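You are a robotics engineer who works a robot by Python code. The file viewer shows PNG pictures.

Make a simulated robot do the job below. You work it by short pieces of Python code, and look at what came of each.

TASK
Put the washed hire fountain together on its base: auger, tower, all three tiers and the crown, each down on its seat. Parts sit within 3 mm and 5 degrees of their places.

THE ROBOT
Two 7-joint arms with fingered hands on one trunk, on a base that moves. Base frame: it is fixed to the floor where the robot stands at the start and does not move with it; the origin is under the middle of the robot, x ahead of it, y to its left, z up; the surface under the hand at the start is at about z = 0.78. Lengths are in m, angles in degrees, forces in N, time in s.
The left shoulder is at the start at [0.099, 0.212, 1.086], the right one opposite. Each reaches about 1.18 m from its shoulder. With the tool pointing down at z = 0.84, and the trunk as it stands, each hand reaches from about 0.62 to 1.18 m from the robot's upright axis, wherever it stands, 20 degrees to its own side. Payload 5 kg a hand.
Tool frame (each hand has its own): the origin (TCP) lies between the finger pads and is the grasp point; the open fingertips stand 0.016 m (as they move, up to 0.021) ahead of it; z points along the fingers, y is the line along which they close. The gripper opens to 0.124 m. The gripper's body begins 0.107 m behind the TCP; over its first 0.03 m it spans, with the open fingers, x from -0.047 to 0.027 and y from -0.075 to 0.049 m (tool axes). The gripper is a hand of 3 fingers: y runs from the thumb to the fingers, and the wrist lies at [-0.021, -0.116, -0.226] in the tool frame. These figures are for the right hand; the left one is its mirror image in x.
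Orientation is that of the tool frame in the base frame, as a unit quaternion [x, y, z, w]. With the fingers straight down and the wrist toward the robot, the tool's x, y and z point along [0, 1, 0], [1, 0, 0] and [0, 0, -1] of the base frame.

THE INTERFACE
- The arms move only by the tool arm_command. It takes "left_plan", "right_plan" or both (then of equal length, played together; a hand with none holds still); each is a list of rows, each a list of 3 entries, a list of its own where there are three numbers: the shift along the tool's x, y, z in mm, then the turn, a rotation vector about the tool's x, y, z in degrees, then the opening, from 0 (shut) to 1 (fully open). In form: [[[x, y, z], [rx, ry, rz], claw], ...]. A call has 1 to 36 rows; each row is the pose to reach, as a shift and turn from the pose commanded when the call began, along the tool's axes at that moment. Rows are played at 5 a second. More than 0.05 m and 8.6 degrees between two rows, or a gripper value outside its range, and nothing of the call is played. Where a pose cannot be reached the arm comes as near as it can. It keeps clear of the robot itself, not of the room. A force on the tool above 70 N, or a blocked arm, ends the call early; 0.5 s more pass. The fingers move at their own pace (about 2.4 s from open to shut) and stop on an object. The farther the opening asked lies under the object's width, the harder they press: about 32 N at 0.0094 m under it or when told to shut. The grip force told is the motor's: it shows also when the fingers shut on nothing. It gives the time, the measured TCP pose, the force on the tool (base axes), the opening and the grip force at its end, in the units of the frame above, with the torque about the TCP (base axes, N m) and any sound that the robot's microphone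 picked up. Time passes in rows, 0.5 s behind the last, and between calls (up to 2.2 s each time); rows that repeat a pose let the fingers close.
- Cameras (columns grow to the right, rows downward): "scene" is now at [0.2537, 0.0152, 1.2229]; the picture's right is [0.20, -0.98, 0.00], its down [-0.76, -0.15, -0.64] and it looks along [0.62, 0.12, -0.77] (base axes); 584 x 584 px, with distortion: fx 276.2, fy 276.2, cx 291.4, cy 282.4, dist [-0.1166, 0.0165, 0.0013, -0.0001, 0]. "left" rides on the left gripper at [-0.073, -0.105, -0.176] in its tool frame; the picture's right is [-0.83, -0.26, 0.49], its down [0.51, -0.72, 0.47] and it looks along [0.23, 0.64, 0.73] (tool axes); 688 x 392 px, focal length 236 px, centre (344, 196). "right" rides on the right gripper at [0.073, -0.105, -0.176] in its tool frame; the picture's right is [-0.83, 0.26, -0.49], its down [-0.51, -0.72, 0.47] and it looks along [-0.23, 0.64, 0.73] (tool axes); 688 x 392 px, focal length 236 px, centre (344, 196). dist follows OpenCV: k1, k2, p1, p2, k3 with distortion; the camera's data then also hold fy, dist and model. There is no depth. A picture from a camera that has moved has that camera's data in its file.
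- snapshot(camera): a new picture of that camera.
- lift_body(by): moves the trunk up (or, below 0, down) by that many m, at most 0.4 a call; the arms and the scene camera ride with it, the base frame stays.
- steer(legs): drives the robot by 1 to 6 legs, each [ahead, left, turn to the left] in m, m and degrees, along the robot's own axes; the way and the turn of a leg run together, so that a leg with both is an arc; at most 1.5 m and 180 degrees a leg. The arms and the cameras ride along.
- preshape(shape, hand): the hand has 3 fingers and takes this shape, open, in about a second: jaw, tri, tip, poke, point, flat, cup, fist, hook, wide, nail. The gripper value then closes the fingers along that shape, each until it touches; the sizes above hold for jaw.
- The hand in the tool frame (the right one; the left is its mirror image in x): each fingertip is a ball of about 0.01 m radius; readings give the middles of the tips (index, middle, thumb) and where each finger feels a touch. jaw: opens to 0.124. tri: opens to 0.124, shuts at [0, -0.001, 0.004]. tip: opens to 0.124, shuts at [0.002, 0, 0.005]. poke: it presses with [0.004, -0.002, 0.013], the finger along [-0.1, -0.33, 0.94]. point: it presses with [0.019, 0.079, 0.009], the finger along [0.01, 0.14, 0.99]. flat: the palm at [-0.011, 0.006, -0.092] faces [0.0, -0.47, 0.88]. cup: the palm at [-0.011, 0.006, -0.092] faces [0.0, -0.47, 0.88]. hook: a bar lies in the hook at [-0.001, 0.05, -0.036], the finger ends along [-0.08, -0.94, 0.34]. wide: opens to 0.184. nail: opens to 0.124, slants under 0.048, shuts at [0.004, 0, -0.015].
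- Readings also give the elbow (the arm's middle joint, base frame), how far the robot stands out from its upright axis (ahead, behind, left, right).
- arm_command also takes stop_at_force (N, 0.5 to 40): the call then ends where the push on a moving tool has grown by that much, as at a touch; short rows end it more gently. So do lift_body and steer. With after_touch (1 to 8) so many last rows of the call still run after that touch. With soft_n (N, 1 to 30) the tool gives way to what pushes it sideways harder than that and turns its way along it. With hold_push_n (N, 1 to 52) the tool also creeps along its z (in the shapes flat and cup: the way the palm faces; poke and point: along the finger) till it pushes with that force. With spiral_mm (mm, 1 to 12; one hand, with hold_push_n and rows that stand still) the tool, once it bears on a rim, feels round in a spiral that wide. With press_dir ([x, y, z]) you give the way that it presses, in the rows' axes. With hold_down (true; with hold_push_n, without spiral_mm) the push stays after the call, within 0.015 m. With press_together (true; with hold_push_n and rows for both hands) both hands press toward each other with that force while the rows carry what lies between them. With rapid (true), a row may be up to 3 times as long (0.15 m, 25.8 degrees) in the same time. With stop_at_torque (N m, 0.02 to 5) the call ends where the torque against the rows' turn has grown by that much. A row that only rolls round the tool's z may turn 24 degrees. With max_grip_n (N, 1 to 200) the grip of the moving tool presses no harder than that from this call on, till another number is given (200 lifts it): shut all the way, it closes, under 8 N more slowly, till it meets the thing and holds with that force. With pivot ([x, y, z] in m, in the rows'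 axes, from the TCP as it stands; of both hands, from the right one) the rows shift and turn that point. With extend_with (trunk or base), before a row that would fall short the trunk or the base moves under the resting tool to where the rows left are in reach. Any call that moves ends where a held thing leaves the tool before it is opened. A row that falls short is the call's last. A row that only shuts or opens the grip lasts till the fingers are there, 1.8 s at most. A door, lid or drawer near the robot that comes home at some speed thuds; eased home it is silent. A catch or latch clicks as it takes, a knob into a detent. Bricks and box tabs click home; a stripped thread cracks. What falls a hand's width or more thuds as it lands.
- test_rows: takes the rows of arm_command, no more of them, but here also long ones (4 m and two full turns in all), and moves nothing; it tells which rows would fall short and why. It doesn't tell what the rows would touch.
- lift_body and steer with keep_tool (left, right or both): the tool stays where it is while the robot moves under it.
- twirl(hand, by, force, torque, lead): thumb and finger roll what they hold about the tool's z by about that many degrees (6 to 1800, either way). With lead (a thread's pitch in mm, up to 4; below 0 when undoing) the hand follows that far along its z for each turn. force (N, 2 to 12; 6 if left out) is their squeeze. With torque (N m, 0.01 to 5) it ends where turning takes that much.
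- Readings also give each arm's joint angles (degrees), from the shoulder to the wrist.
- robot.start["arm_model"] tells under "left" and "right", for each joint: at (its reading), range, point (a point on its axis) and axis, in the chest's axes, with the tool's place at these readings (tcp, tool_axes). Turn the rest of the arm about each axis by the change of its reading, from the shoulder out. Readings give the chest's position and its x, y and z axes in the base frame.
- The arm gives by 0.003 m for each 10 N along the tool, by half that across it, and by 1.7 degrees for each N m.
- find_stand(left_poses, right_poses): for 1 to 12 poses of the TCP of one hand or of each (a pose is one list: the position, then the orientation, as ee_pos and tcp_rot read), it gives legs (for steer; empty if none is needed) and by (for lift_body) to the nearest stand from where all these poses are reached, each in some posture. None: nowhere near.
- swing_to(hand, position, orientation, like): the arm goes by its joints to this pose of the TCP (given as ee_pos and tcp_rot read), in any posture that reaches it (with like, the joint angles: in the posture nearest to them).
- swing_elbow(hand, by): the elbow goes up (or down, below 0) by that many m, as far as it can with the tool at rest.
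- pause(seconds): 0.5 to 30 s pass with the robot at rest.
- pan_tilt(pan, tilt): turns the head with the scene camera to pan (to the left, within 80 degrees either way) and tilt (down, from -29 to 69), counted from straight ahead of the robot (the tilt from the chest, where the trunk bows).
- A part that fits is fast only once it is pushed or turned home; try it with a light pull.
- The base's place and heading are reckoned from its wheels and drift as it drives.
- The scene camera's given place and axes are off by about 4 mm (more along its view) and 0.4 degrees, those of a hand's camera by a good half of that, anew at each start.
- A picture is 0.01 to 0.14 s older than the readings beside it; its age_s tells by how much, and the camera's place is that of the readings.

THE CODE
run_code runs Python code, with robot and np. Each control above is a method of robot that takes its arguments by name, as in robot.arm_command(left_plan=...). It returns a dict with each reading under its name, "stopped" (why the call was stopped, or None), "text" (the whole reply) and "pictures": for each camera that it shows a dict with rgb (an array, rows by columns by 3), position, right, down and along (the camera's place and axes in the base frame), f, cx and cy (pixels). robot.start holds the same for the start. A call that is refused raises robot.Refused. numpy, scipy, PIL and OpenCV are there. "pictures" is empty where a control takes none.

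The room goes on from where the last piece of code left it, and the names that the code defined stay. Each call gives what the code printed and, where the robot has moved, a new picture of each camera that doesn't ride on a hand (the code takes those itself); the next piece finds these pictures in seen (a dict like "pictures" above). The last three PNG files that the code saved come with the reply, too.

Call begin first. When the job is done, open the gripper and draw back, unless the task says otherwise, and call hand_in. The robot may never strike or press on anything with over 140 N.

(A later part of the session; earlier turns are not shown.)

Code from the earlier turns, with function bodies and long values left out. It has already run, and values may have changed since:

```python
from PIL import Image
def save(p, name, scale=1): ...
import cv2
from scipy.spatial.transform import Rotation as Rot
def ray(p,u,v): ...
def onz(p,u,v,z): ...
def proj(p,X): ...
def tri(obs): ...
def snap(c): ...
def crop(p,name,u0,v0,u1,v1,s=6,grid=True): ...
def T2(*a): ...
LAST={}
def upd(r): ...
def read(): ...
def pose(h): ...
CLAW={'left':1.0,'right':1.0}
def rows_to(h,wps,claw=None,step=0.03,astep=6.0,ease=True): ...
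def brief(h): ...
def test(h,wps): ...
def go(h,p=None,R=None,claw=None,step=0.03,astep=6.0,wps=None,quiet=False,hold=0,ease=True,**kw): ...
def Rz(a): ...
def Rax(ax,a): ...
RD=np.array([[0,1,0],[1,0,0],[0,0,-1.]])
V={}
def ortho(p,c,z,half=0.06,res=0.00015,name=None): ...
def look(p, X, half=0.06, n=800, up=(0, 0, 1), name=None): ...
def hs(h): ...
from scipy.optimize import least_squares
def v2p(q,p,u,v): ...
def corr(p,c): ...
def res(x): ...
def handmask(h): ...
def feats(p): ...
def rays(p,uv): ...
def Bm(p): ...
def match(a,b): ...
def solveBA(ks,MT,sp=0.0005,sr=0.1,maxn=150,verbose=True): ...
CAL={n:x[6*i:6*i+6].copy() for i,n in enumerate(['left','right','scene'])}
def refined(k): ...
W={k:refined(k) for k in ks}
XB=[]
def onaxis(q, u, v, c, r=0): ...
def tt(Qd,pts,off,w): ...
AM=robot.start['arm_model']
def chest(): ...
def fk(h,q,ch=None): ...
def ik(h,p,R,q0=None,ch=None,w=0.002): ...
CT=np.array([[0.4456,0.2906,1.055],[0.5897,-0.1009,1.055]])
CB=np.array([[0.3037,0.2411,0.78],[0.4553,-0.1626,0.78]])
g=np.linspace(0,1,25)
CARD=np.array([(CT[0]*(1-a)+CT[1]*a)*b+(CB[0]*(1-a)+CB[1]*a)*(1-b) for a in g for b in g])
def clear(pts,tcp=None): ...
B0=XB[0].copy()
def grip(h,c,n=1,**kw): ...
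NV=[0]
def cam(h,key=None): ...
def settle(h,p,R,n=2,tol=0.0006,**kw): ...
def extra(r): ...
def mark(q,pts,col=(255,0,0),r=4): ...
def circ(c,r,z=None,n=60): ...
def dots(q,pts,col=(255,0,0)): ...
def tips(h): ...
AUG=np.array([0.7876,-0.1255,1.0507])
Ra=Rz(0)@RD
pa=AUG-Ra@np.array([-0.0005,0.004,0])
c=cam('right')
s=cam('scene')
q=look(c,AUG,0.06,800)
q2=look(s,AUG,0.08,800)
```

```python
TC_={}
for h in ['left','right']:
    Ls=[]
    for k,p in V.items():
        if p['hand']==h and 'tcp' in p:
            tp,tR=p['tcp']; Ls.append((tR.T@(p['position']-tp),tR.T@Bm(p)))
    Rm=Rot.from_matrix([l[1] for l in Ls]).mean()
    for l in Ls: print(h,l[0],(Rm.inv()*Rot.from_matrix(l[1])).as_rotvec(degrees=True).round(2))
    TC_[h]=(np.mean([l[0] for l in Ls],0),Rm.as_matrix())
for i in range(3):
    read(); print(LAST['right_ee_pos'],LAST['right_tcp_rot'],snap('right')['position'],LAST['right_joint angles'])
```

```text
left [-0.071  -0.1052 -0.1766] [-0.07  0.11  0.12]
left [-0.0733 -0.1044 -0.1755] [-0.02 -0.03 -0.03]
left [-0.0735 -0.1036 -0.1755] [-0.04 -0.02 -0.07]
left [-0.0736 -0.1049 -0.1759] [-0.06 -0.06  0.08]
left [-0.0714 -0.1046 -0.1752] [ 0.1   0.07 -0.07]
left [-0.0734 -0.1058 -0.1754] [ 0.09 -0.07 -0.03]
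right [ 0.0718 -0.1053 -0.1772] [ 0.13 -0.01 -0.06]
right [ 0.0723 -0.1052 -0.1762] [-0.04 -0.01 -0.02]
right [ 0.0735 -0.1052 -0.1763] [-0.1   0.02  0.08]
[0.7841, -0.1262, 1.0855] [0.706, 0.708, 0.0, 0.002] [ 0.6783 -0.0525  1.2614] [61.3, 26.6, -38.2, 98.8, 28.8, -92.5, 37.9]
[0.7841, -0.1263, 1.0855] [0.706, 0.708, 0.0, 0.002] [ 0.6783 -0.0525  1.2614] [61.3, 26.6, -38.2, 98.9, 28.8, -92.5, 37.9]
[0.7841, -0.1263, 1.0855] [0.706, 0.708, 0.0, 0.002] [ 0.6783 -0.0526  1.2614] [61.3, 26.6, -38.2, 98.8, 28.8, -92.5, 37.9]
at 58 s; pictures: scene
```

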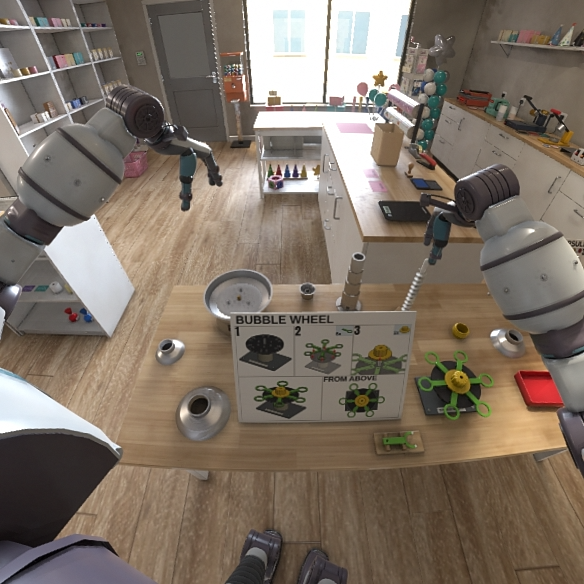

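```python
CMD={}
def meas(h): return np.array(LAST[h+'_ee_pos'],float), Rot.from_quat(LAST[h+'_tcp_rot']).as_matrix()
def est(h):
    pm,Rm=meas(h)
    if h in CMD:
        p,R=CMD[h]; rv=Rot.from_matrix(R.T@Rm).as_rotvec()
        if np.linalg.norm(p-pm)<0.004 and np.degrees(np.linalg.norm(rv))<1.2: return p,R
    return pm,Rm
def rows_to(h,wps,claw=None,step=0.03,astep=6.0,ease=True):
    p0,R0=est(h); rows=[]; pa,Ra=p0,R0
    c=CLAW[h] if claw is None else claw
    for p,R in wps:
        p=pa if p is None else np.array(p,float); R=Ra if R is None else R
        rv=Rot.from_matrix(Ra.T@R).as_rotvec()
        n=max(1,int(np.ceil(max(np.linalg.norm(p-pa)/step,np.degrees(np.linalg.norm(rv))/astep)-1e-6)))
        ts=list(np.arange(1,n+1)/n)
        if ease and n>=3: ts=[0.4/n]+ts[:-1]+[1-0.4/n,1.0]
        for t in ts:
            pt=pa+(p-pa)*t; Rt=Ra@Rot.from_rotvec(rv*t).as_matrix()
            rows.append([list(map(float,R0.T@(pt-p0)*1000)),list(map(float,Rot.from_matrix(R0.T@Rt).as_rotvec(degrees=True))),float(c)])
        pa,Ra=p,R
    rows_to.end=(pa,Ra)
    return rows
def go(h,p=None,R=None,claw=None,step=0.03,astep=6.0,wps=None,quiet=False,hold=0,ease=True,blend=0.3,**kw):
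    if wps is None: wps=[(p,R)]
    rows=rows_to(h,wps,claw,step,astep,ease); pe,Re=rows_to.end
    rows+= [rows[-1]]*hold
    assert len(rows)<=36,len(rows)
    if claw is not None: CLAW[h]=claw
    r=upd(robot.arm_command(**{h+'_plan':rows},**kw))
    pm,Rm=meas(h)
    if r['stopped'] is None and not any(k in kw for k in ('hold_push_n','soft_n')):
        rv=Rot.from_matrix(Re.T@Rm).as_rotvec()
        CMD[h]=(pe+blend*(pm-pe),Re@Rot.from_rotvec(blend*rv).as_matrix())
    else: CMD.pop(h,None)
    if not quiet: brief(h)
    extra(r)
    return r
def rel(h,d=(0,0,0),yaw=0,**kw):
    p,R=est(h); kw.setdefault('blend',0)
    return go(h,p+np.array(d),Rz(yaw)@R,**kw)
def mf(h): return LAST.get(h+'_mean force')
CMD['right']=(np.array([0.7838,-0.1256,1.0855]),Rax([0,-1,0],0.1)@RD)
pg=pa.copy(); pg[2]=1.036; pg[1]+=0.0003
go('right',pg,Ra,step=0.01,hold=2,stop_at_force=4)
grip('right',0.25,2)
c=cam('right'); q=look(c,AUG-[0,0,0.015],0.05,700)
grip('right',0.0,6,max_grip_n=12)
print(LAST['text'])
c=cam('right'); q2=look(c,AUG-[0,0,0.015],0.05,700); mark(q2,tips('right'),(0,255,0)); dots(q2,circ(AUG,0.0062,n=16))
Image.fromarray(np.hstack([q['rgb'],q2['rgb']])).save('a.png'); save(c,'b.png',2)
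```

```text
right t 61.1 pos [ 0.7831 -0.1254  1.0364] z [-0.001 -0.004 -1.   ] y [ 1.    -0.007 -0.001] F [0.1, 0.4, -0.2] T [-0.02, 0.01, 0.0] w 0.0555 gf 0.0 
   q [58.1, 27.0, -39.7, 98.0, 26.7, -88.5, 39.1] elb [0.3575, -0.409, 1.0842] stop None
right claw 0.25 w 0.0309 gf 0.0 [[0.0124, 0.0246, 0.005], [-0.0125, 0.0252, 0.0047], [0.0007, -0.026, 0.0035]] F [0.3, -0.2, -0.2] None
   >> right_touch: [[0.0049, 0.0026, 0.0041], [-0.007, 0.0052, 0.0056], [0.0013, -0.0031, 0.0026]]
right claw 0.0 w 0.0003 gf 8.2 [[0.011, 0.0043, 0.0042], [-0.0132, 0.0107, 0.0044], [0.001, -0.013, 0.0027]] F [0.0, 0.1, -0.4] None
clock: 65.5
left_ee_pos: [0.6807, 0.4829, 1.1903]
left_tcp_rot: [0.708, 0.706, -0.001, 0.001]
left_force: [-0.2, -0.1, -0.3]
left_mean force: [-0.1, 0.05, 0.0]
left_ft_torque: [0.0, -0.01, 0.01]
left_grip_width: 0.1237
left_grasp_force: 0.1
left_shape: jaw
left_fingertips: [[-0.0091, 0.0717, 0.0033], [0.0172, 0.0705, 0.0054], [0.0004, -0.0716, 0.0019]]
left_joint angles: [52.7, 64.1, -20.1, 104.4, 61.2, -83.2, 21.8]
left_elbow: [0.1917, 0.6382, 1.2227]
right_ee_pos: [0.783, -0.1255, 1.0361]
right_tcp_rot: [0.71, 0.705, -0.001, 0.002]
right_force: [0.0, 0.1, -0.4]
right_mean force: [0.09, -0.01, 0.0]
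right_ft_torque: [-0.02, -0.03, -0.01]
right_grip_width: 0.0003
right_grasp_force: 8.2
right_shape: tri
right_fingertips: [[0.011, 0.0043, 0.0042], [-0.0132, 0.0107, 0.0044], [0.001, -0.013, 0.0027]]
right_touch: [[0.0049, 0.0026, 0.0041], [-0.007, 0.0052, 0.0056], [0.0013, -0.0031, 0.0026]]
right_joint angles: [58.1, 27.1, -39.7, 98.0, 26.7, -88.5, 39.1]
right_elbow: [0.3575, -0.409, 1.0842]
right joints allow a turn about the tool's z of: [50.0, -200.0]
trunk travel left (down, up): [-0.545, 0.018]
robot x, y, heading: [-0.0007, 0.0016, 0.1]
stands out: [0.845, 0.26, 0.728, 0.503]
chest position: [0.0007, 0.0003, 1.3656]
chest axes: [[0.9811, 0.0, -0.1936], [0.0, 1.0, 0.0], [0.1936, 0.0, 0.9811]]
head pan, tilt: [20.1, 44.9]
at 66 s; pictures: scene, a.png, b.png
```

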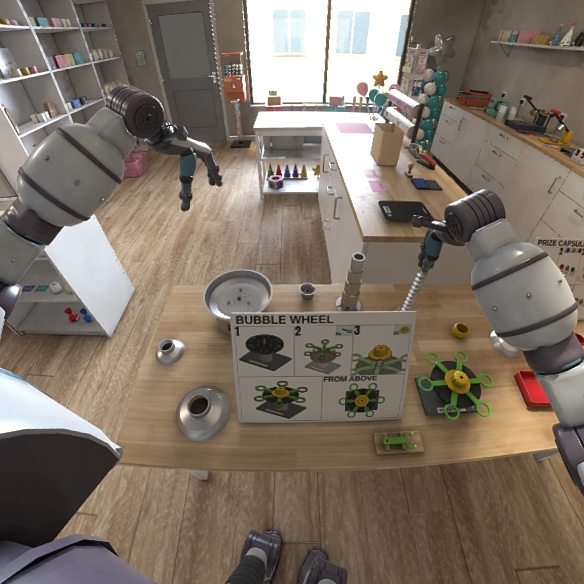

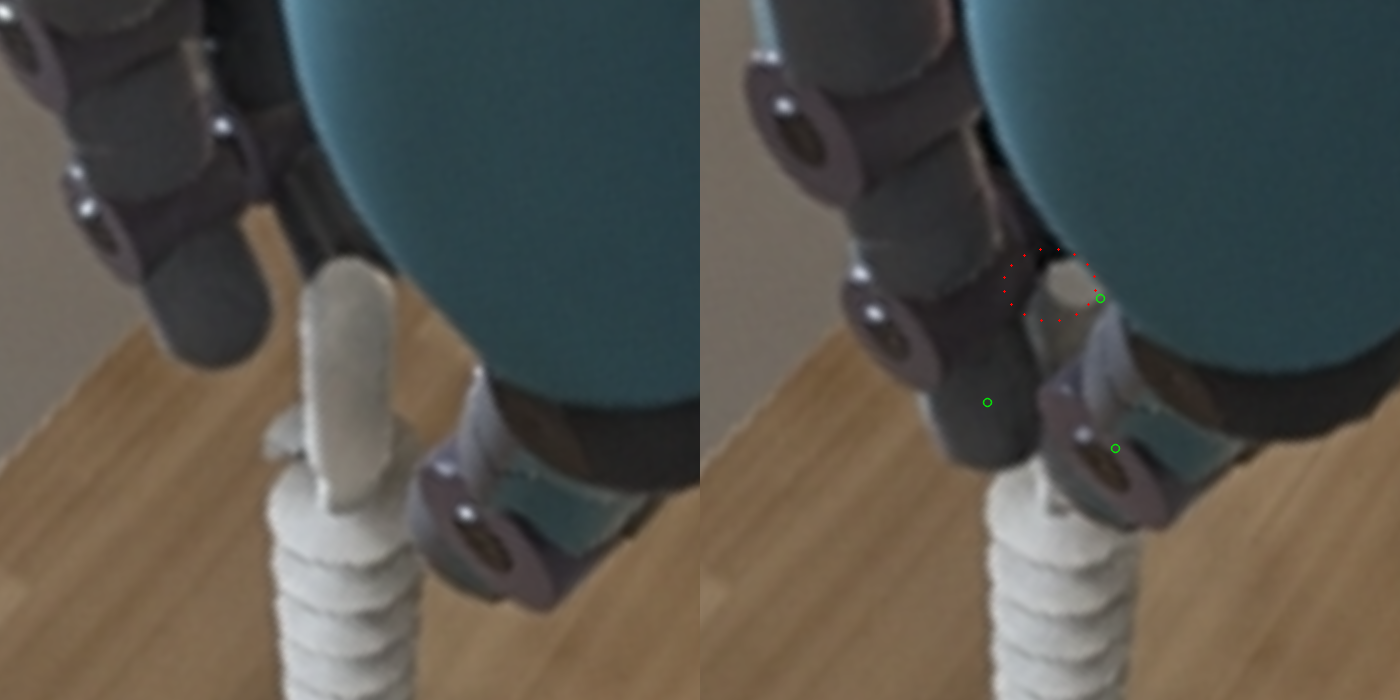

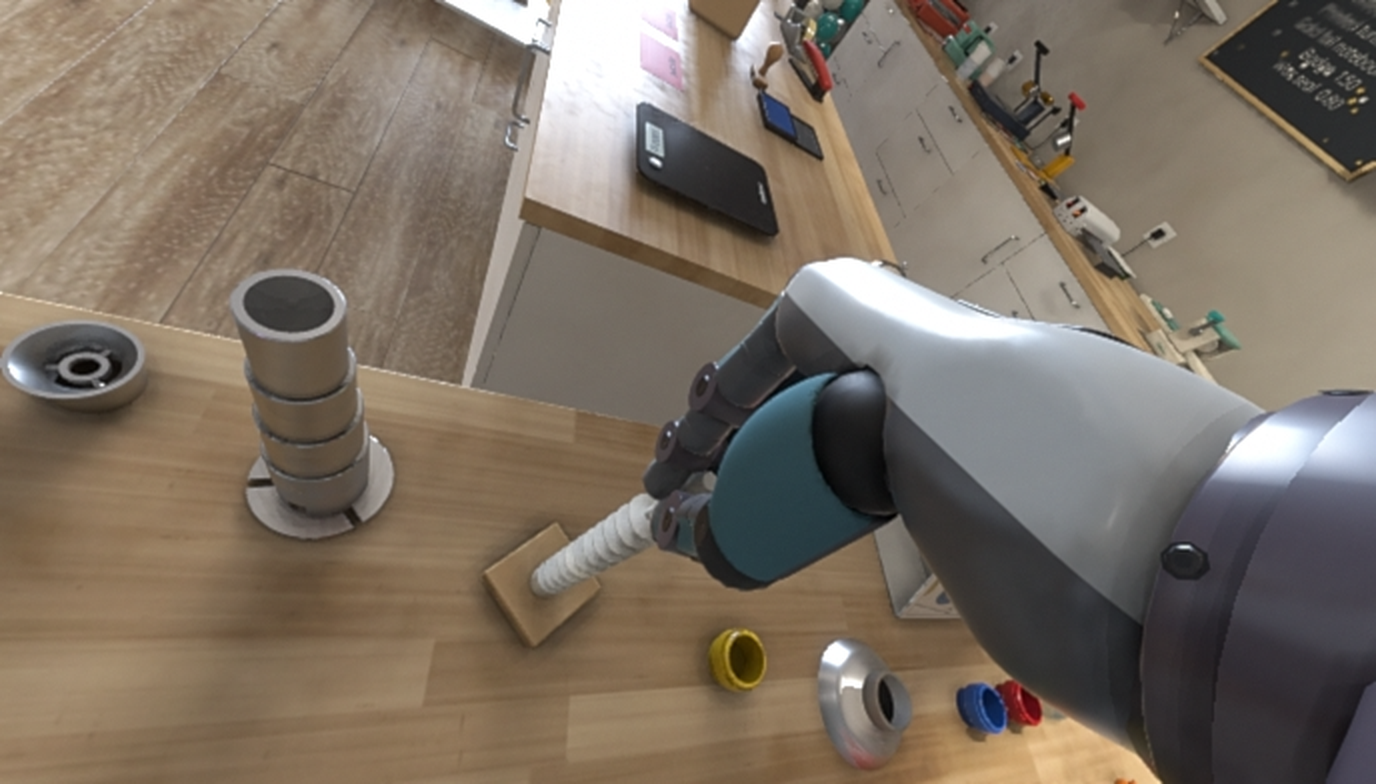

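```python
rel('right',[0.0025,0.001,0],hold=1)
rel('right',[0,0,0.008],step=0.003,hold=2); print(mf('right'))
c=cam('right'); q=look(c,[0.7877,-0.1255,0.81],0.05,700)
rel('right',[0,0,0.04],step=0.005,hold=3); print(mf('right'),LAST.get('right_touch'))
c=cam('right'); q2=look(c,[0.7877,-0.1255,0.81],0.05,700)
Image.fromarray(np.hstack([q['rgb'],q2['rgb']])).save('a.png'); save(c,'b.png',2)
```

```text
right t 66.4 pos [ 0.7855 -0.1254  1.0361] z [-0.001 -0.004 -1.   ] y [ 1.    -0.007 -0.001] F [0.5, -0.8, 0.0] T [-0.01, 0.01, 0.0] w 0.0 gf 8.3 
   q [58.3, 26.8, -39.8, 97.5, 26.7, -88.4, 39.0] elb [0.3573, -0.4093, 1.0826] stop None
   >> right_touch: [[0.0051, 0.0034, 0.0044], [-0.0061, 0.0067, 0.0053], [0.0008, -0.0032, 0.0023]]
right t 67.9 pos [ 0.7856 -0.1227  1.0438] z [-0.001 -0.004 -1.   ] y [ 1.    -0.007 -0.001] F [-0.4, -0.9, -0.1] T [-0.06, 0.01, -0.01] w 0.0 gf 8.6 
   q [58.8, 26.7, -39.6, 97.8, 26.9, -89.1, 38.9] elb [0.3612, -0.4059, 1.0873] stop None
   >> right_touch: [[0.0047, 0.0032, 0.0042], [-0.0064, 0.0058, 0.0062], [0.0014, -0.0043, 0.0037]]
[0.05, -0.15, -0.37]
right t 70.6 pos [ 0.7861 -0.1256  1.0834] z [-0.001 -0.004 -1.   ] y [ 1.    -0.007 -0.001] F [0.0, 0.3, -0.2] T [0.0, 0.02, 0.01] w 0.0 gf 8.1 
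   q [61.5, 26.3, -38.5, 98.4, 28.4, -92.6, 38.3] elb [0.3743, -0.4048, 1.1024] stop None
   >> right_touch: [[0.0057, 0.003, 0.0046], [-0.0067, 0.0065, 0.0052], [0.001, -0.0025, 0.0045]]
[0.29, 0.12, -0.52] [[0.0057, 0.003, 0.0046], [-0.0067, 0.0065, 0.0052], [0.001, -0.0025, 0.0045]]
at 71 s; pictures: scene, a.png, b.png
```

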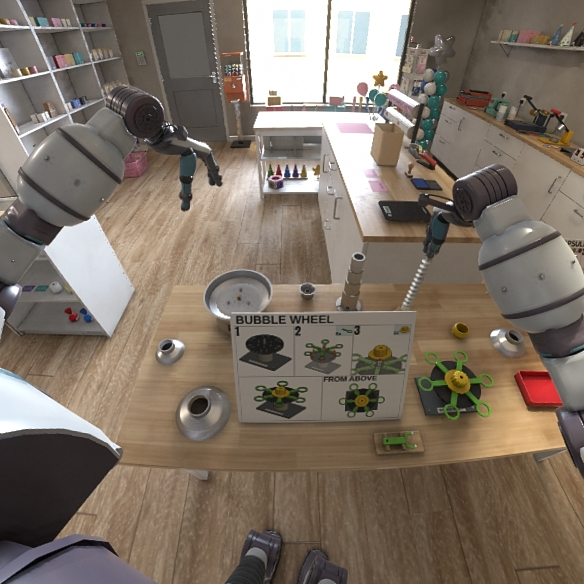

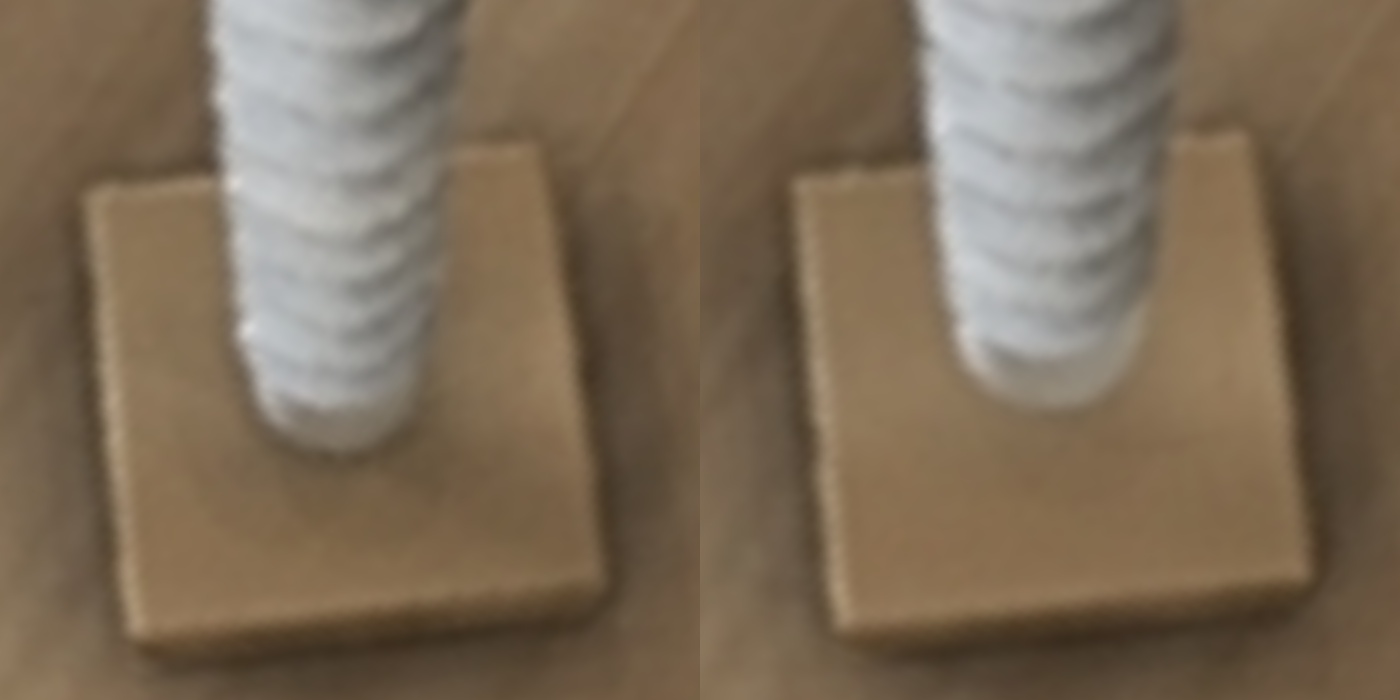

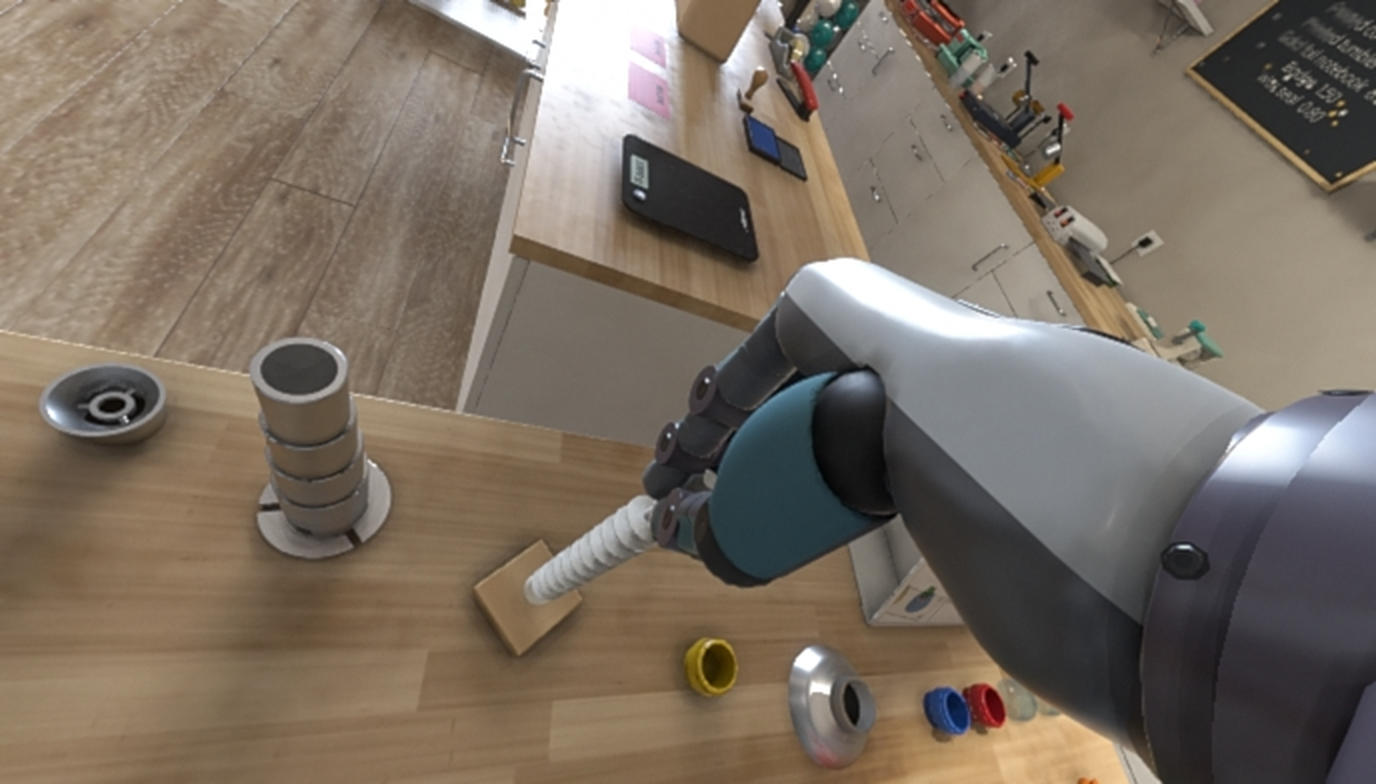

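```python
rel('right',[0,0,0.21],step=0.02,hold=2)
c=cam('right'); q=look(c,[0.7877,-0.1255,0.80],0.05,700,name='a.png')
print(test('right',[([0.76,0.1,1.30],Rz(20)@RD),([0.63,0.38,1.30],Rz(49)@RD),([0.618,0.383,1.12],Rz(49)@RD)]))
for p,yaw in [([0.76,0.1,1.30],20),([0.63,0.38,1.30],49),([0.618,0.383,1.12],49)]:
    q_,e,pts=ik('right',np.array(p),Rz(yaw)@RD); print(round(e,1),q_.round(0),pts[3].round(2),clear(pts))
```

```text
right t 73.8 pos [ 0.7851 -0.1234  1.2918] z [-0.001 -0.004 -1.   ] y [ 1.    -0.007 -0.001] F [0.8, -0.8, -0.1] T [-0.01, 0.02, -0.01] w 0.0 gf 8.7 
   q [78.6, 23.0, -35.0, 95.6, 36.1, -107.6, 36.3] elb [0.4458, -0.3808, 1.2189] stop None
   >> right_touch: [[0.005, 0.0034, 0.0053], [-0.0067, 0.0079, 0.0046], [0.0012, -0.0031, 0.004]]
every row is in reach
right fingertips at the last pose, as now bent (base frame): [[0.613, 0.394, 1.115], [0.635, 0.382, 1.115], [0.61, 0.376, 1.117]]
0.0 [  83.    7.  -42.   89.   39. -103.   31.] [ 0.48 -0.25  1.24] [0.255 0.255]
0.0 [ 85. -15. -48.  79.  43. -96.  22.] [ 0.46 -0.06  1.26] [0.23 0.23]
0.0 [ 71. -11. -57.  84.  36. -86.  23.] [ 0.43 -0.09  1.15] [0.172 0.162]
at 74 s; pictures: scene, a.png
```

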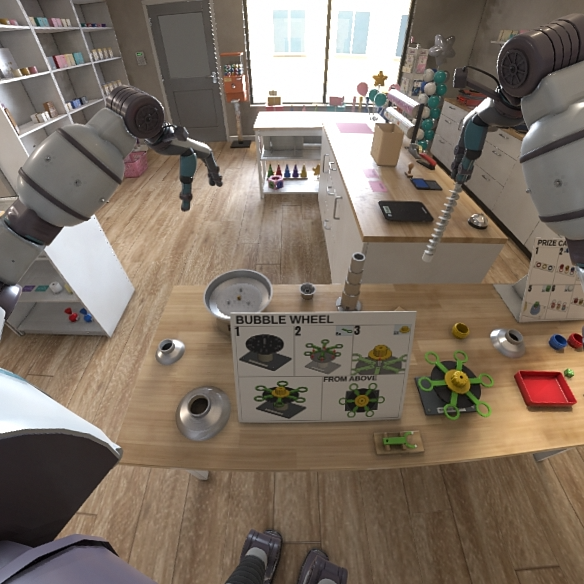

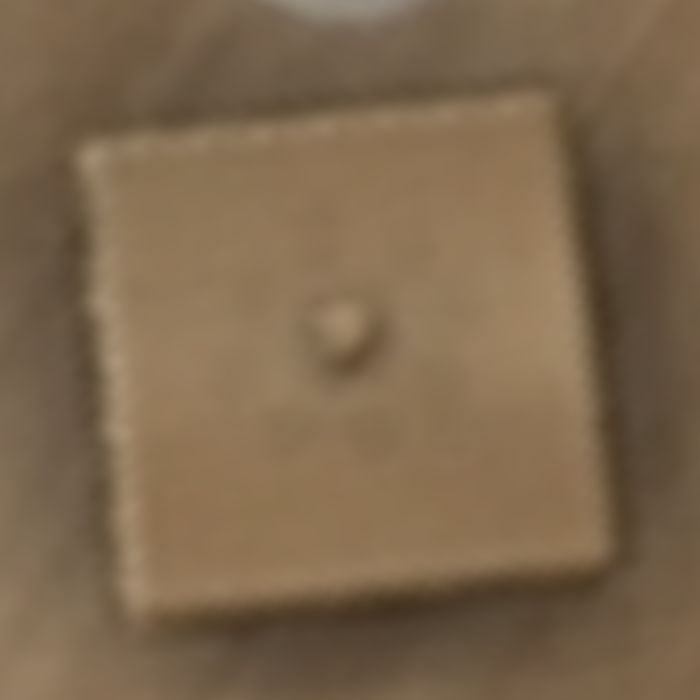

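```python
def tool_for_cam(h,cpos,R): return np.array(cpos)-R@TC_[h][0]
def vcam(h,p,R):
    B=R@TC_[h][1]; return dict(position=p+R@TC_[h][0],right=B[:,0],down=B[:,1],along=B[:,2],f=236.4,cx=344,cy=196)
Rl=Rax([0,-1,0],75)@RD
pl_=tool_for_cam('left',[0.56,0.47,1.06],Rl); print(pl_,Rl)
bot=np.array([0.66,0.40,1.19])
print(proj(vcam('left',pl_,Rl),bot))
q_,e,pts=ik('left',pl_,Rl); print(e,q_.round(0),pts.round(2),clear(pts,pl_))
print(test('left',[(pl_,Rl)]))
print(test('right',[([0.76,0.1,1.38],Rz(25)@RD),([0.66,0.40,1.434],Rz(49)@RD)]))
```

```text
[0.7568 0.5427 1.1157] [[ 0.      0.2588  0.9659]
 [ 1.      0.      0.    ]
 [ 0.      0.9659 -0.2588]]
[[436.1624 -18.1419]]
0.00019876635709371664 [13. 42.  6. 95. 40. 12.  3.] [[0.02 0.13 1.36]
 [0.02 0.21 1.36]
 [0.02 0.31 1.26]
 [0.07 0.54 1.01]
 [0.21 0.56 1.01]
 [0.51 0.56 1.06]
 [0.56 0.56 1.08]] [0.408 0.269 0.281]
every row is in reach
left fingertips at the last pose, as now bent (base frame): [[0.779, 0.532, 1.183], [0.78, 0.557, 1.183], [0.74, 0.541, 1.045]]
every row is in reach
right fingertips at the last pose, as now bent (base frame): [[0.656, 0.411, 1.429], [0.679, 0.399, 1.429], [0.654, 0.393, 1.431]]
at 74 s; pictures: scene
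```

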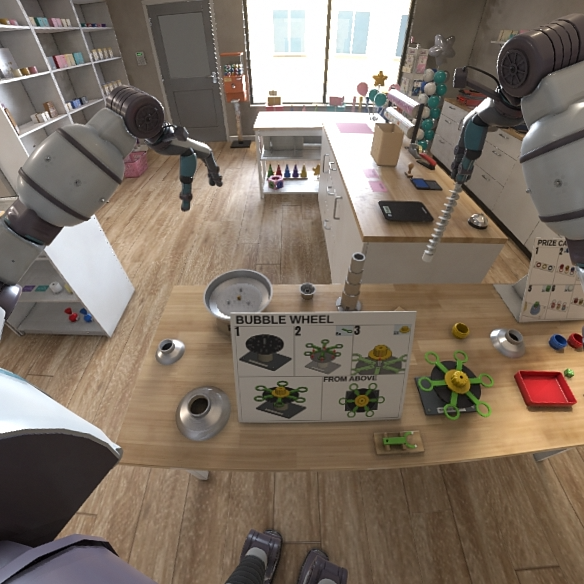

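```python
Rl=Rax([0,-1,0],100)@RD
pl_=tool_for_cam('left',[0.58,0.47,1.06],Rl); print(pl_)
print(proj(vcam('left',pl_,Rl),bot))
q_,e,pts=ik('left',pl_,Rl); print(e,q_.round(0),pts.round(2),clear(pts,pl_))
t=test('left',[(pl_,Rl)]); print(t)
assert t.startswith('every')
go('left',pl_,Rl)
go('right',wps=[([0.76,0.1,1.38],Rz(25)@RD),([0.66,0.40,1.434],Rz(49)@RD)],step=0.025,hold=3)
c=cam('left'); save(c,'a.png',2); QU=look(c,bot,0.03,800,name='b.png')
```

```text
[0.7348 0.5427 1.1937]
[[484.962   69.8317]]
0.00023696870071565935 [17. 39.  4. 90. 36. 38.  5.] [[0.02 0.13 1.36]
 [0.02 0.21 1.36]
 [0.03 0.3  1.25]
 [0.09 0.52 1.  ]
 [0.24 0.55 0.99]
 [0.53 0.56 1.04]
 [0.57 0.56 1.08]] [0.382 0.264 0.287]
every row is in reach
left fingertips at the last pose, as now bent (base frame): [[0.727, 0.532, 1.264], [0.728, 0.557, 1.264], [0.75, 0.541, 1.123]]
left t 78.0 pos [0.734  0.5418 1.1917] z [ 0.984 -0.007  0.176] y [-0.176 -0.     0.984] F [0.4, 0.3, -0.4] T [-0.01, -0.05, 0.0] w 0.1237 gf 0.1 
   q [19.0, 30.2, 13.1, 90.3, 13.7, 34.1, 20.5] elb [0.1104, 0.4605, 0.9591] stop None
   >> right_touch: [[0.005, 0.0031, 0.0053], [-0.0064, 0.0069, 0.0048], [0.0009, -0.0041, 0.0041]]
right t 84.1 pos [0.6619 0.4003 1.4336] z [-0.002  0.001 -1.   ] y [ 0.66   0.751 -0.001] F [1.0, 0.3, -0.4] T [0.03, 0.0, 0.0] w 0.0 gf 11.7 
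   q [118.7, -9.9, -75.5, 60.9, 84.8, -74.5, 25.8] elb [0.4567, -0.0964, 1.5141] stop None
   >> right_touch: [[0.0053, 0.0027, 0.0056], [-0.0073, 0.0069, 0.0053], [-0.0001, -0.0022, 0.0027]]
at 84 s; pictures: scene, a.png, b.png
```

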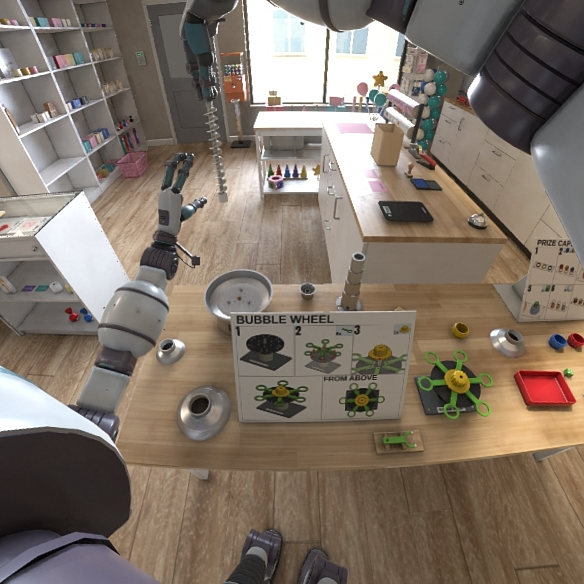

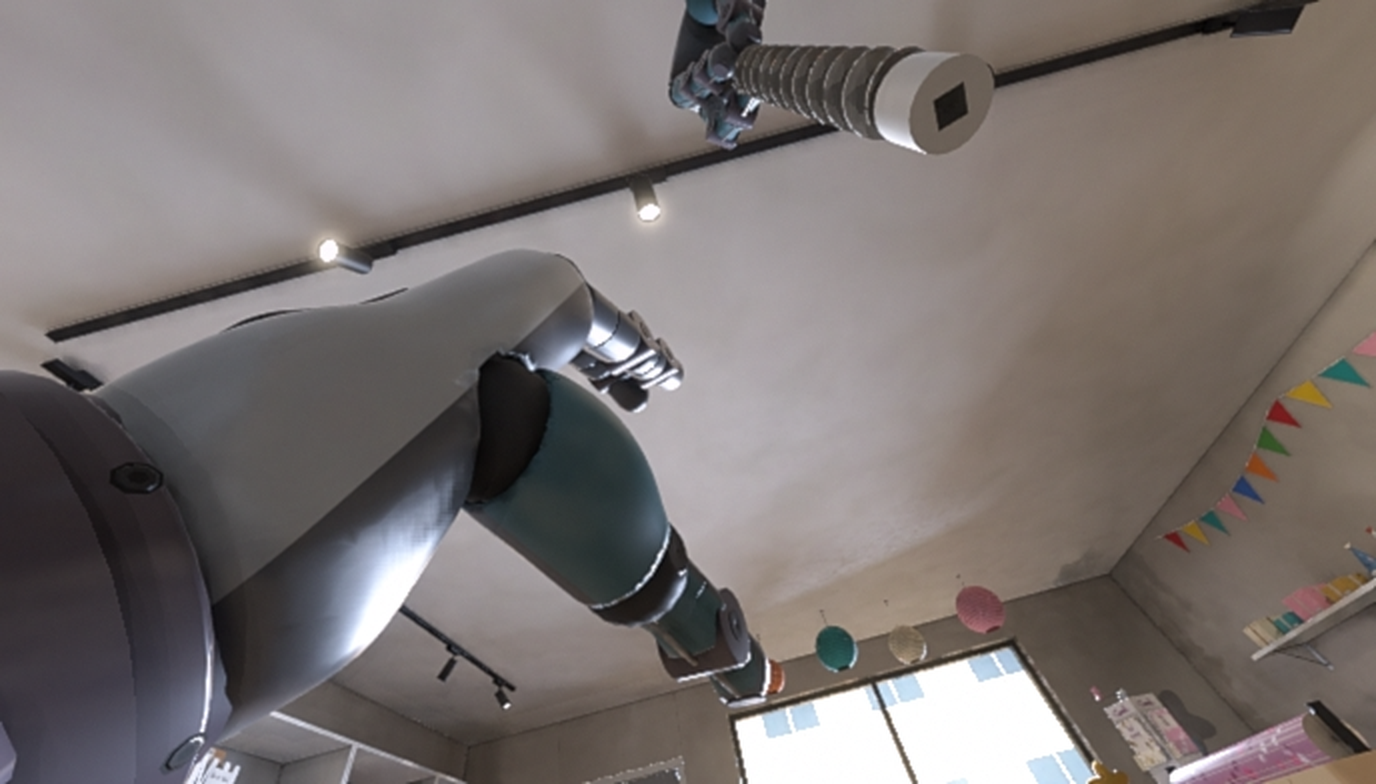

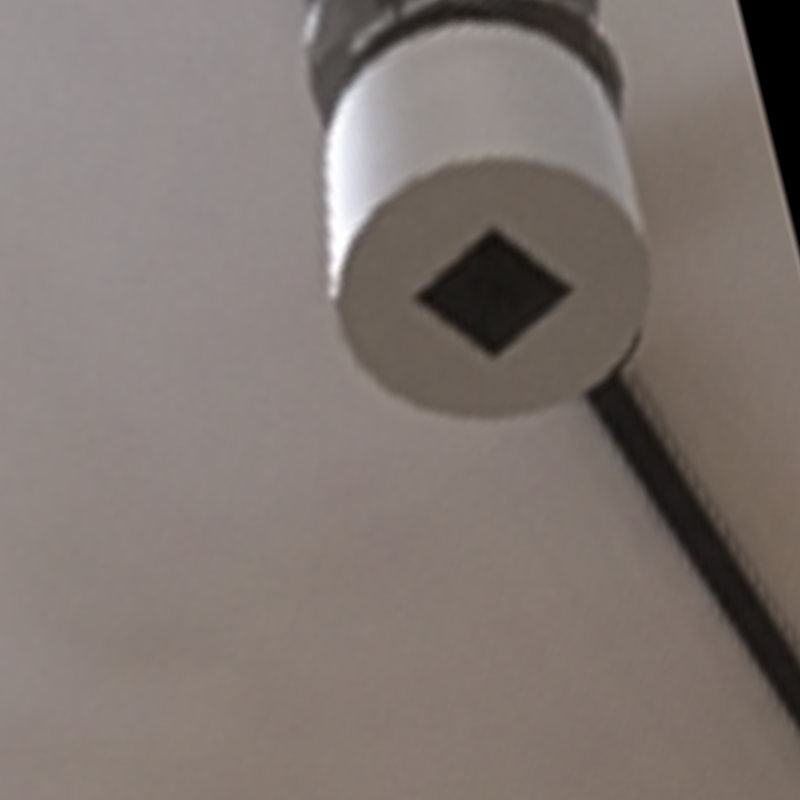

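```python
cs=np.array([onz(QU,u,v,1.1895) for u,v in [(415,297),(494,226),(574,289),(494,358)]])
print(cs,cs.mean(0))
for i in range(4):
    d=cs[(i+1)%4]-cs[i]; print(np.linalg.norm(d),np.degrees(np.arctan2(d[1],d[0]))%90)
print('hub dia',np.linalg.norm(onz(QU,336,297,1.1895)-onz(QU,651,280,1.1895)))
cl=c; cr=cam('right'); s=cam('scene')
q1=look(s,[0.66,0.40,1.31],0.15,900); q2=look(cr,[0.66,0.40,1.25],0.07,900)
b=cs.mean(0); tp,tR=meas('right'); top=tp+tR@[-0.0015,0.002,0]
for q in (q1,q2):
    dots(q,circ(b,0.0115,n=20)); dots(q,b+(top-b)*np.linspace(0,1,20)[:,None],(0,255,0))
Image.fromarray(np.hstack([q1['rgb'][:,250:650],q2['rgb']])).save('a.png'); print(top,top-b)
```

```text
[[0.6517 0.4056 1.1895]
 [0.6434 0.4054 1.1895]
 [0.6438 0.3974 1.1895]
 [0.6522 0.3976 1.1895]] [0.6478 0.4015 1.1895]
0.008301167344540814 1.3498121029642505
0.008047100492103925 2.5808069160990783
0.008406184438405462 1.1994396651472774
0.008072089162969183 3.3224984684264456
hub dia 0.02262602725189249
[0.6643 0.4008 1.4336] [ 0.0166 -0.0007  0.2441]
at 84 s; pictures: a.png
```

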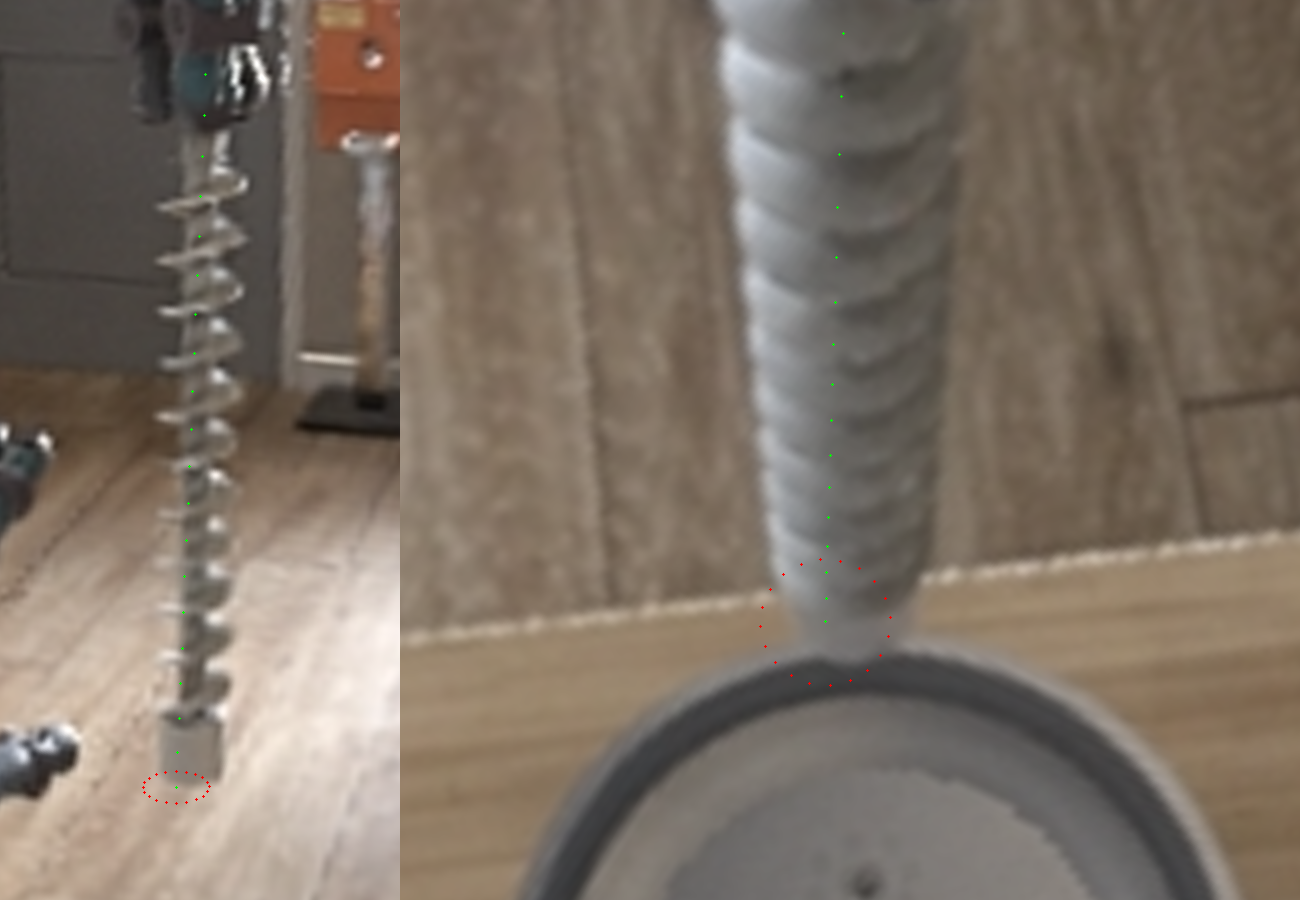

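```python
t=tri([(QU,494,292),(q1,192+250,773)]); print(t)
b=t[0]
cs=np.array([onz(QU,u,v,b[2]) for u,v in [(415,297),(494,226),(574,289),(494,358)]])
for i in range(4):
    d=cs[(i+1)%4]-cs[i]; print(np.linalg.norm(d),np.degrees(np.arctan2(d[1],d[0]))%90)
q1=look(s,[0.66,0.40,1.22],0.05,700); q2=look(cr,[0.66,0.40,1.21],0.04,700)
for q in (q1,q2):
    dots(q,circ(b,0.012,n=20)); dots(q,b+(top-b)*np.linspace(0,1,40)[:,None],(0,255,0))
Image.fromarray(np.hstack([q1['rgb'],q2['rgb']])).save('a.png'); print(top,top-b)
```

```text
(array([0.6511, 0.3978, 1.1952]), [0.0007458573152293933, 0.0007458573152295028])
0.008666049148154721 1.3498121029641936
0.008400814665009084 2.580806916098851
0.00877568231889494 1.1994396651472143
0.00842690172492214 3.322498468426005
[0.6643 0.4008 1.4336] [0.0133 0.003  0.2384]
at 84 s; pictures: a.png
```

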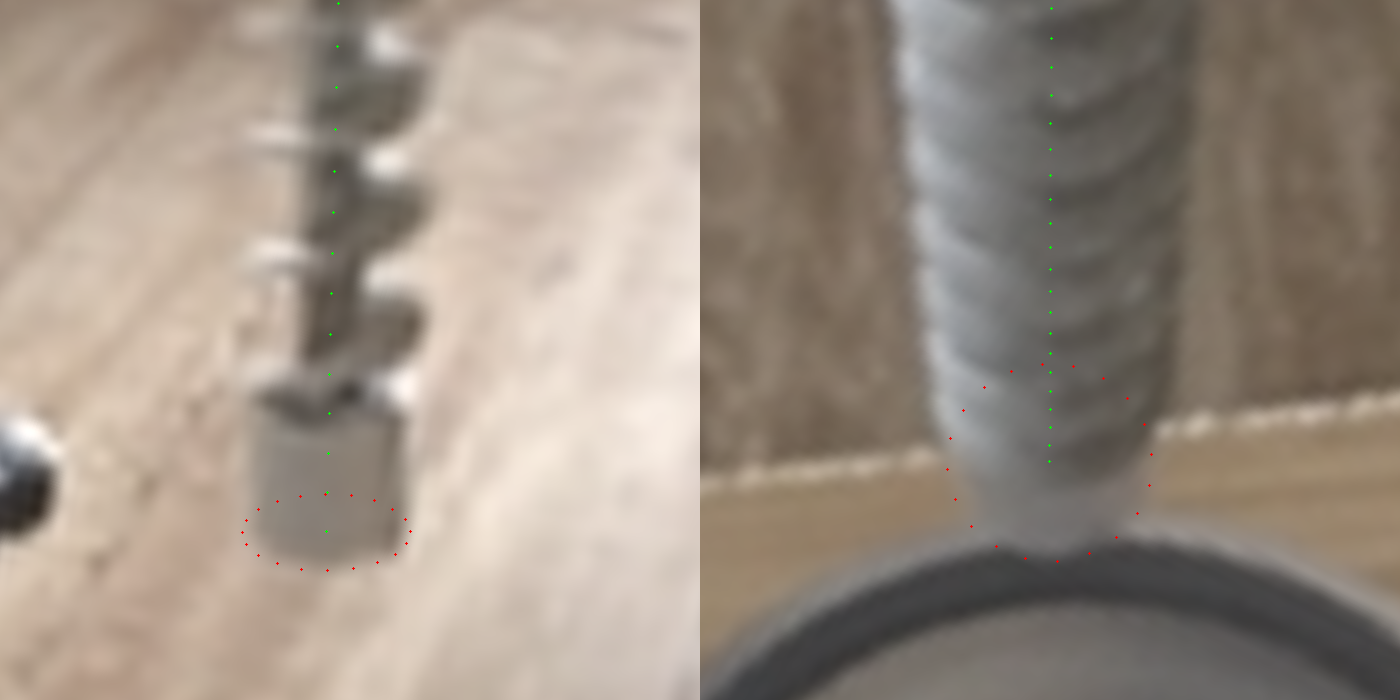

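```python
def align_rot(a,to=(0,0,1)):
    a=np.array(a,float)/np.linalg.norm(a); v=np.cross(a,to); s=np.linalg.norm(v)
    return Rot.from_rotvec(v/s*np.arcsin(s)).as_matrix() if s>1e-9 else np.eye(3)
p,R=est('right')
Rn=Rz(17.4)@align_rot(top-b)@R
go('right',[0.650,0.398,1.42],Rn,astep=3,hold=3)
cl=cam('left'); cr=cam('right'); s=cam('scene')
b0=np.array([0.652,0.398,1.182])
QU=look(cl,b0,0.025,700); q1=look(s,b0,0.04,700); q2=look(cr,b0,0.04,700)
Image.fromarray(np.hstack([QU['rgb'],q1['rgb'],q2['rgb']])).save('a.png')
```

```text
right t 86.4 pos [0.6507 0.3983 1.4203] z [ 0.045  0.027 -0.999] y [0.406 0.913 0.043] F [0.1, 0.6, 0.2] T [-0.01, 0.0, -0.01] w 0.0 gf 12.1 
   q [123.2, -6.2, -85.0, 64.2, 102.2, -62.5, 7.6] elb [0.4563, -0.1263, 1.5395] stop None
   >> right_touch: [[0.0052, 0.004, 0.0046], [-0.0072, 0.0076, 0.0046], [0.0002, -0.0018, 0.0028]]
at 86 s; pictures: scene
```

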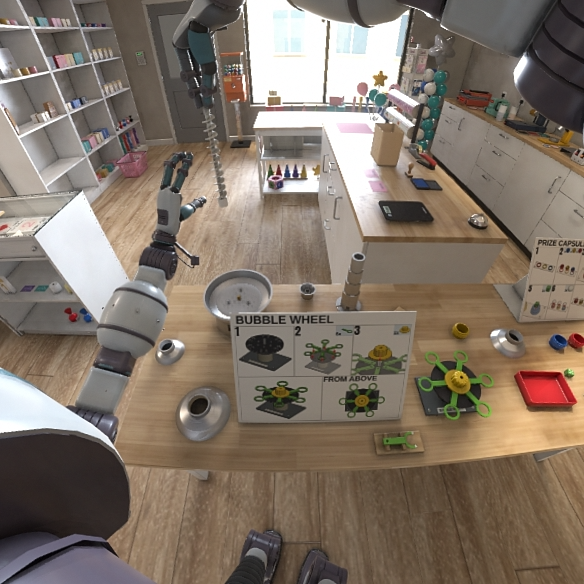

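View /workdir/runs/start0/a.png

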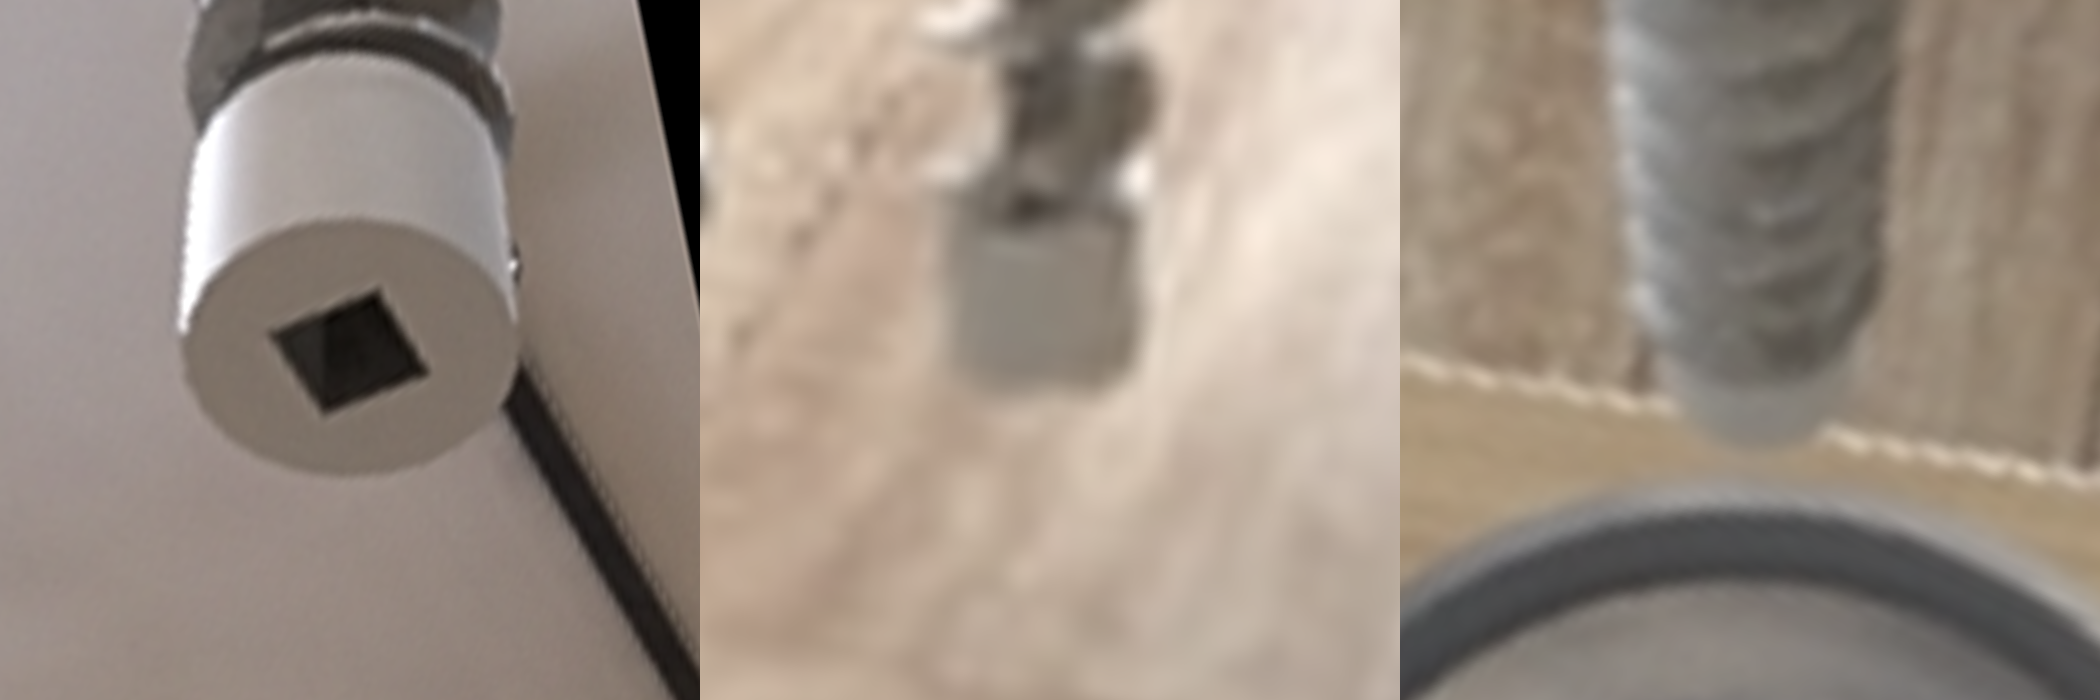

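```python
t=tri([(QU,350,352),(q1,345,352)]); print(t); b=t[0]
cs=np.array([onz(QU,u,v,b[2]) for u,v in [(268,333),(381,287),(430,374),(323,416)]])
for i in range(4):
    d=cs[(i+1)%4]-cs[i]; print(np.linalg.norm(d),np.degrees(np.arctan2(d[1],d[0]))%90)
tp,tR=meas('right'); FOOT=tR.T@(b-tp); print(FOOT, tp+tR@[-0.0015,0.002,0]-b)
HB=np.array([[0.009,0.072,0.005],[0,-0.072,0.002],[0,0.06,-0.06],[0,-0.06,-0.08],[-0.01,-0.03,-0.13],[-0.021,-0.116,-0.226],[0.073,-0.105,-0.176]])
def handpts(h,p,R):
    H=HB.copy()
    if h=='left': H[:,0]*=-1
    return p+H@R.T
def viewposes(h,cpos,target,yaws,pitches,rolls=(0,)):
    out=[]
    for yaw in yaws:
      for pit in pitches:
        for ro in rolls:
            R=Rz(yaw)@Rax([0,-1,0],pit)@RD@Rz(ro); p=tool_for_cam(h,cpos,R)
            uv=proj(vcam(h,p,R),target)
            u=uv[:,0] if h=='left' else 688-uv[:,0]
            if np.all((u>410)&(u<670)&(uv[:,1]>15)&(uv[:,1]<375)):
                H=handpts(h,p,R); q_,e,pts=ik(h,p,R)
                print(yaw,pit,ro,'p',p.round(3),'uv',uv.round(0).tolist(),'axisd',np.hypot(*(H[:,:2]-B0[:2]).T).min().round(3),'minz',H[:,2].min().round(3),'e',round(e,1),'elb',pts[3].round(2),clear(pts,p))
viewposes('left',[0.52,0.53,0.985],[B0,B0+[0,0,0.08]],[-30,-15,0],[20,40,60])
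```

```text
(array([0.6518, 0.3983, 1.1816]), [0.00020840011666745228, 0.000208400116667717])
0.008960180207080004 19.377014936920915
0.00868814226499421 22.348169088369133
0.00869460713410959 19.30904359801016
0.008688742415467045 20.595427548130246
[ 0.0061 -0.0098  0.2384] [0.0011 0.0012 0.2388]
-30 40 0 p [0.724 0.496 0.918] uv [[561.0, 198.0], [505.0, 84.0]] axisd 0.152 minz 0.87 e 0.0 elb [0.12 0.64 1.18] [0.453 0.344 0.339]
at 86 s; pictures: none, as the robot has not moved
```

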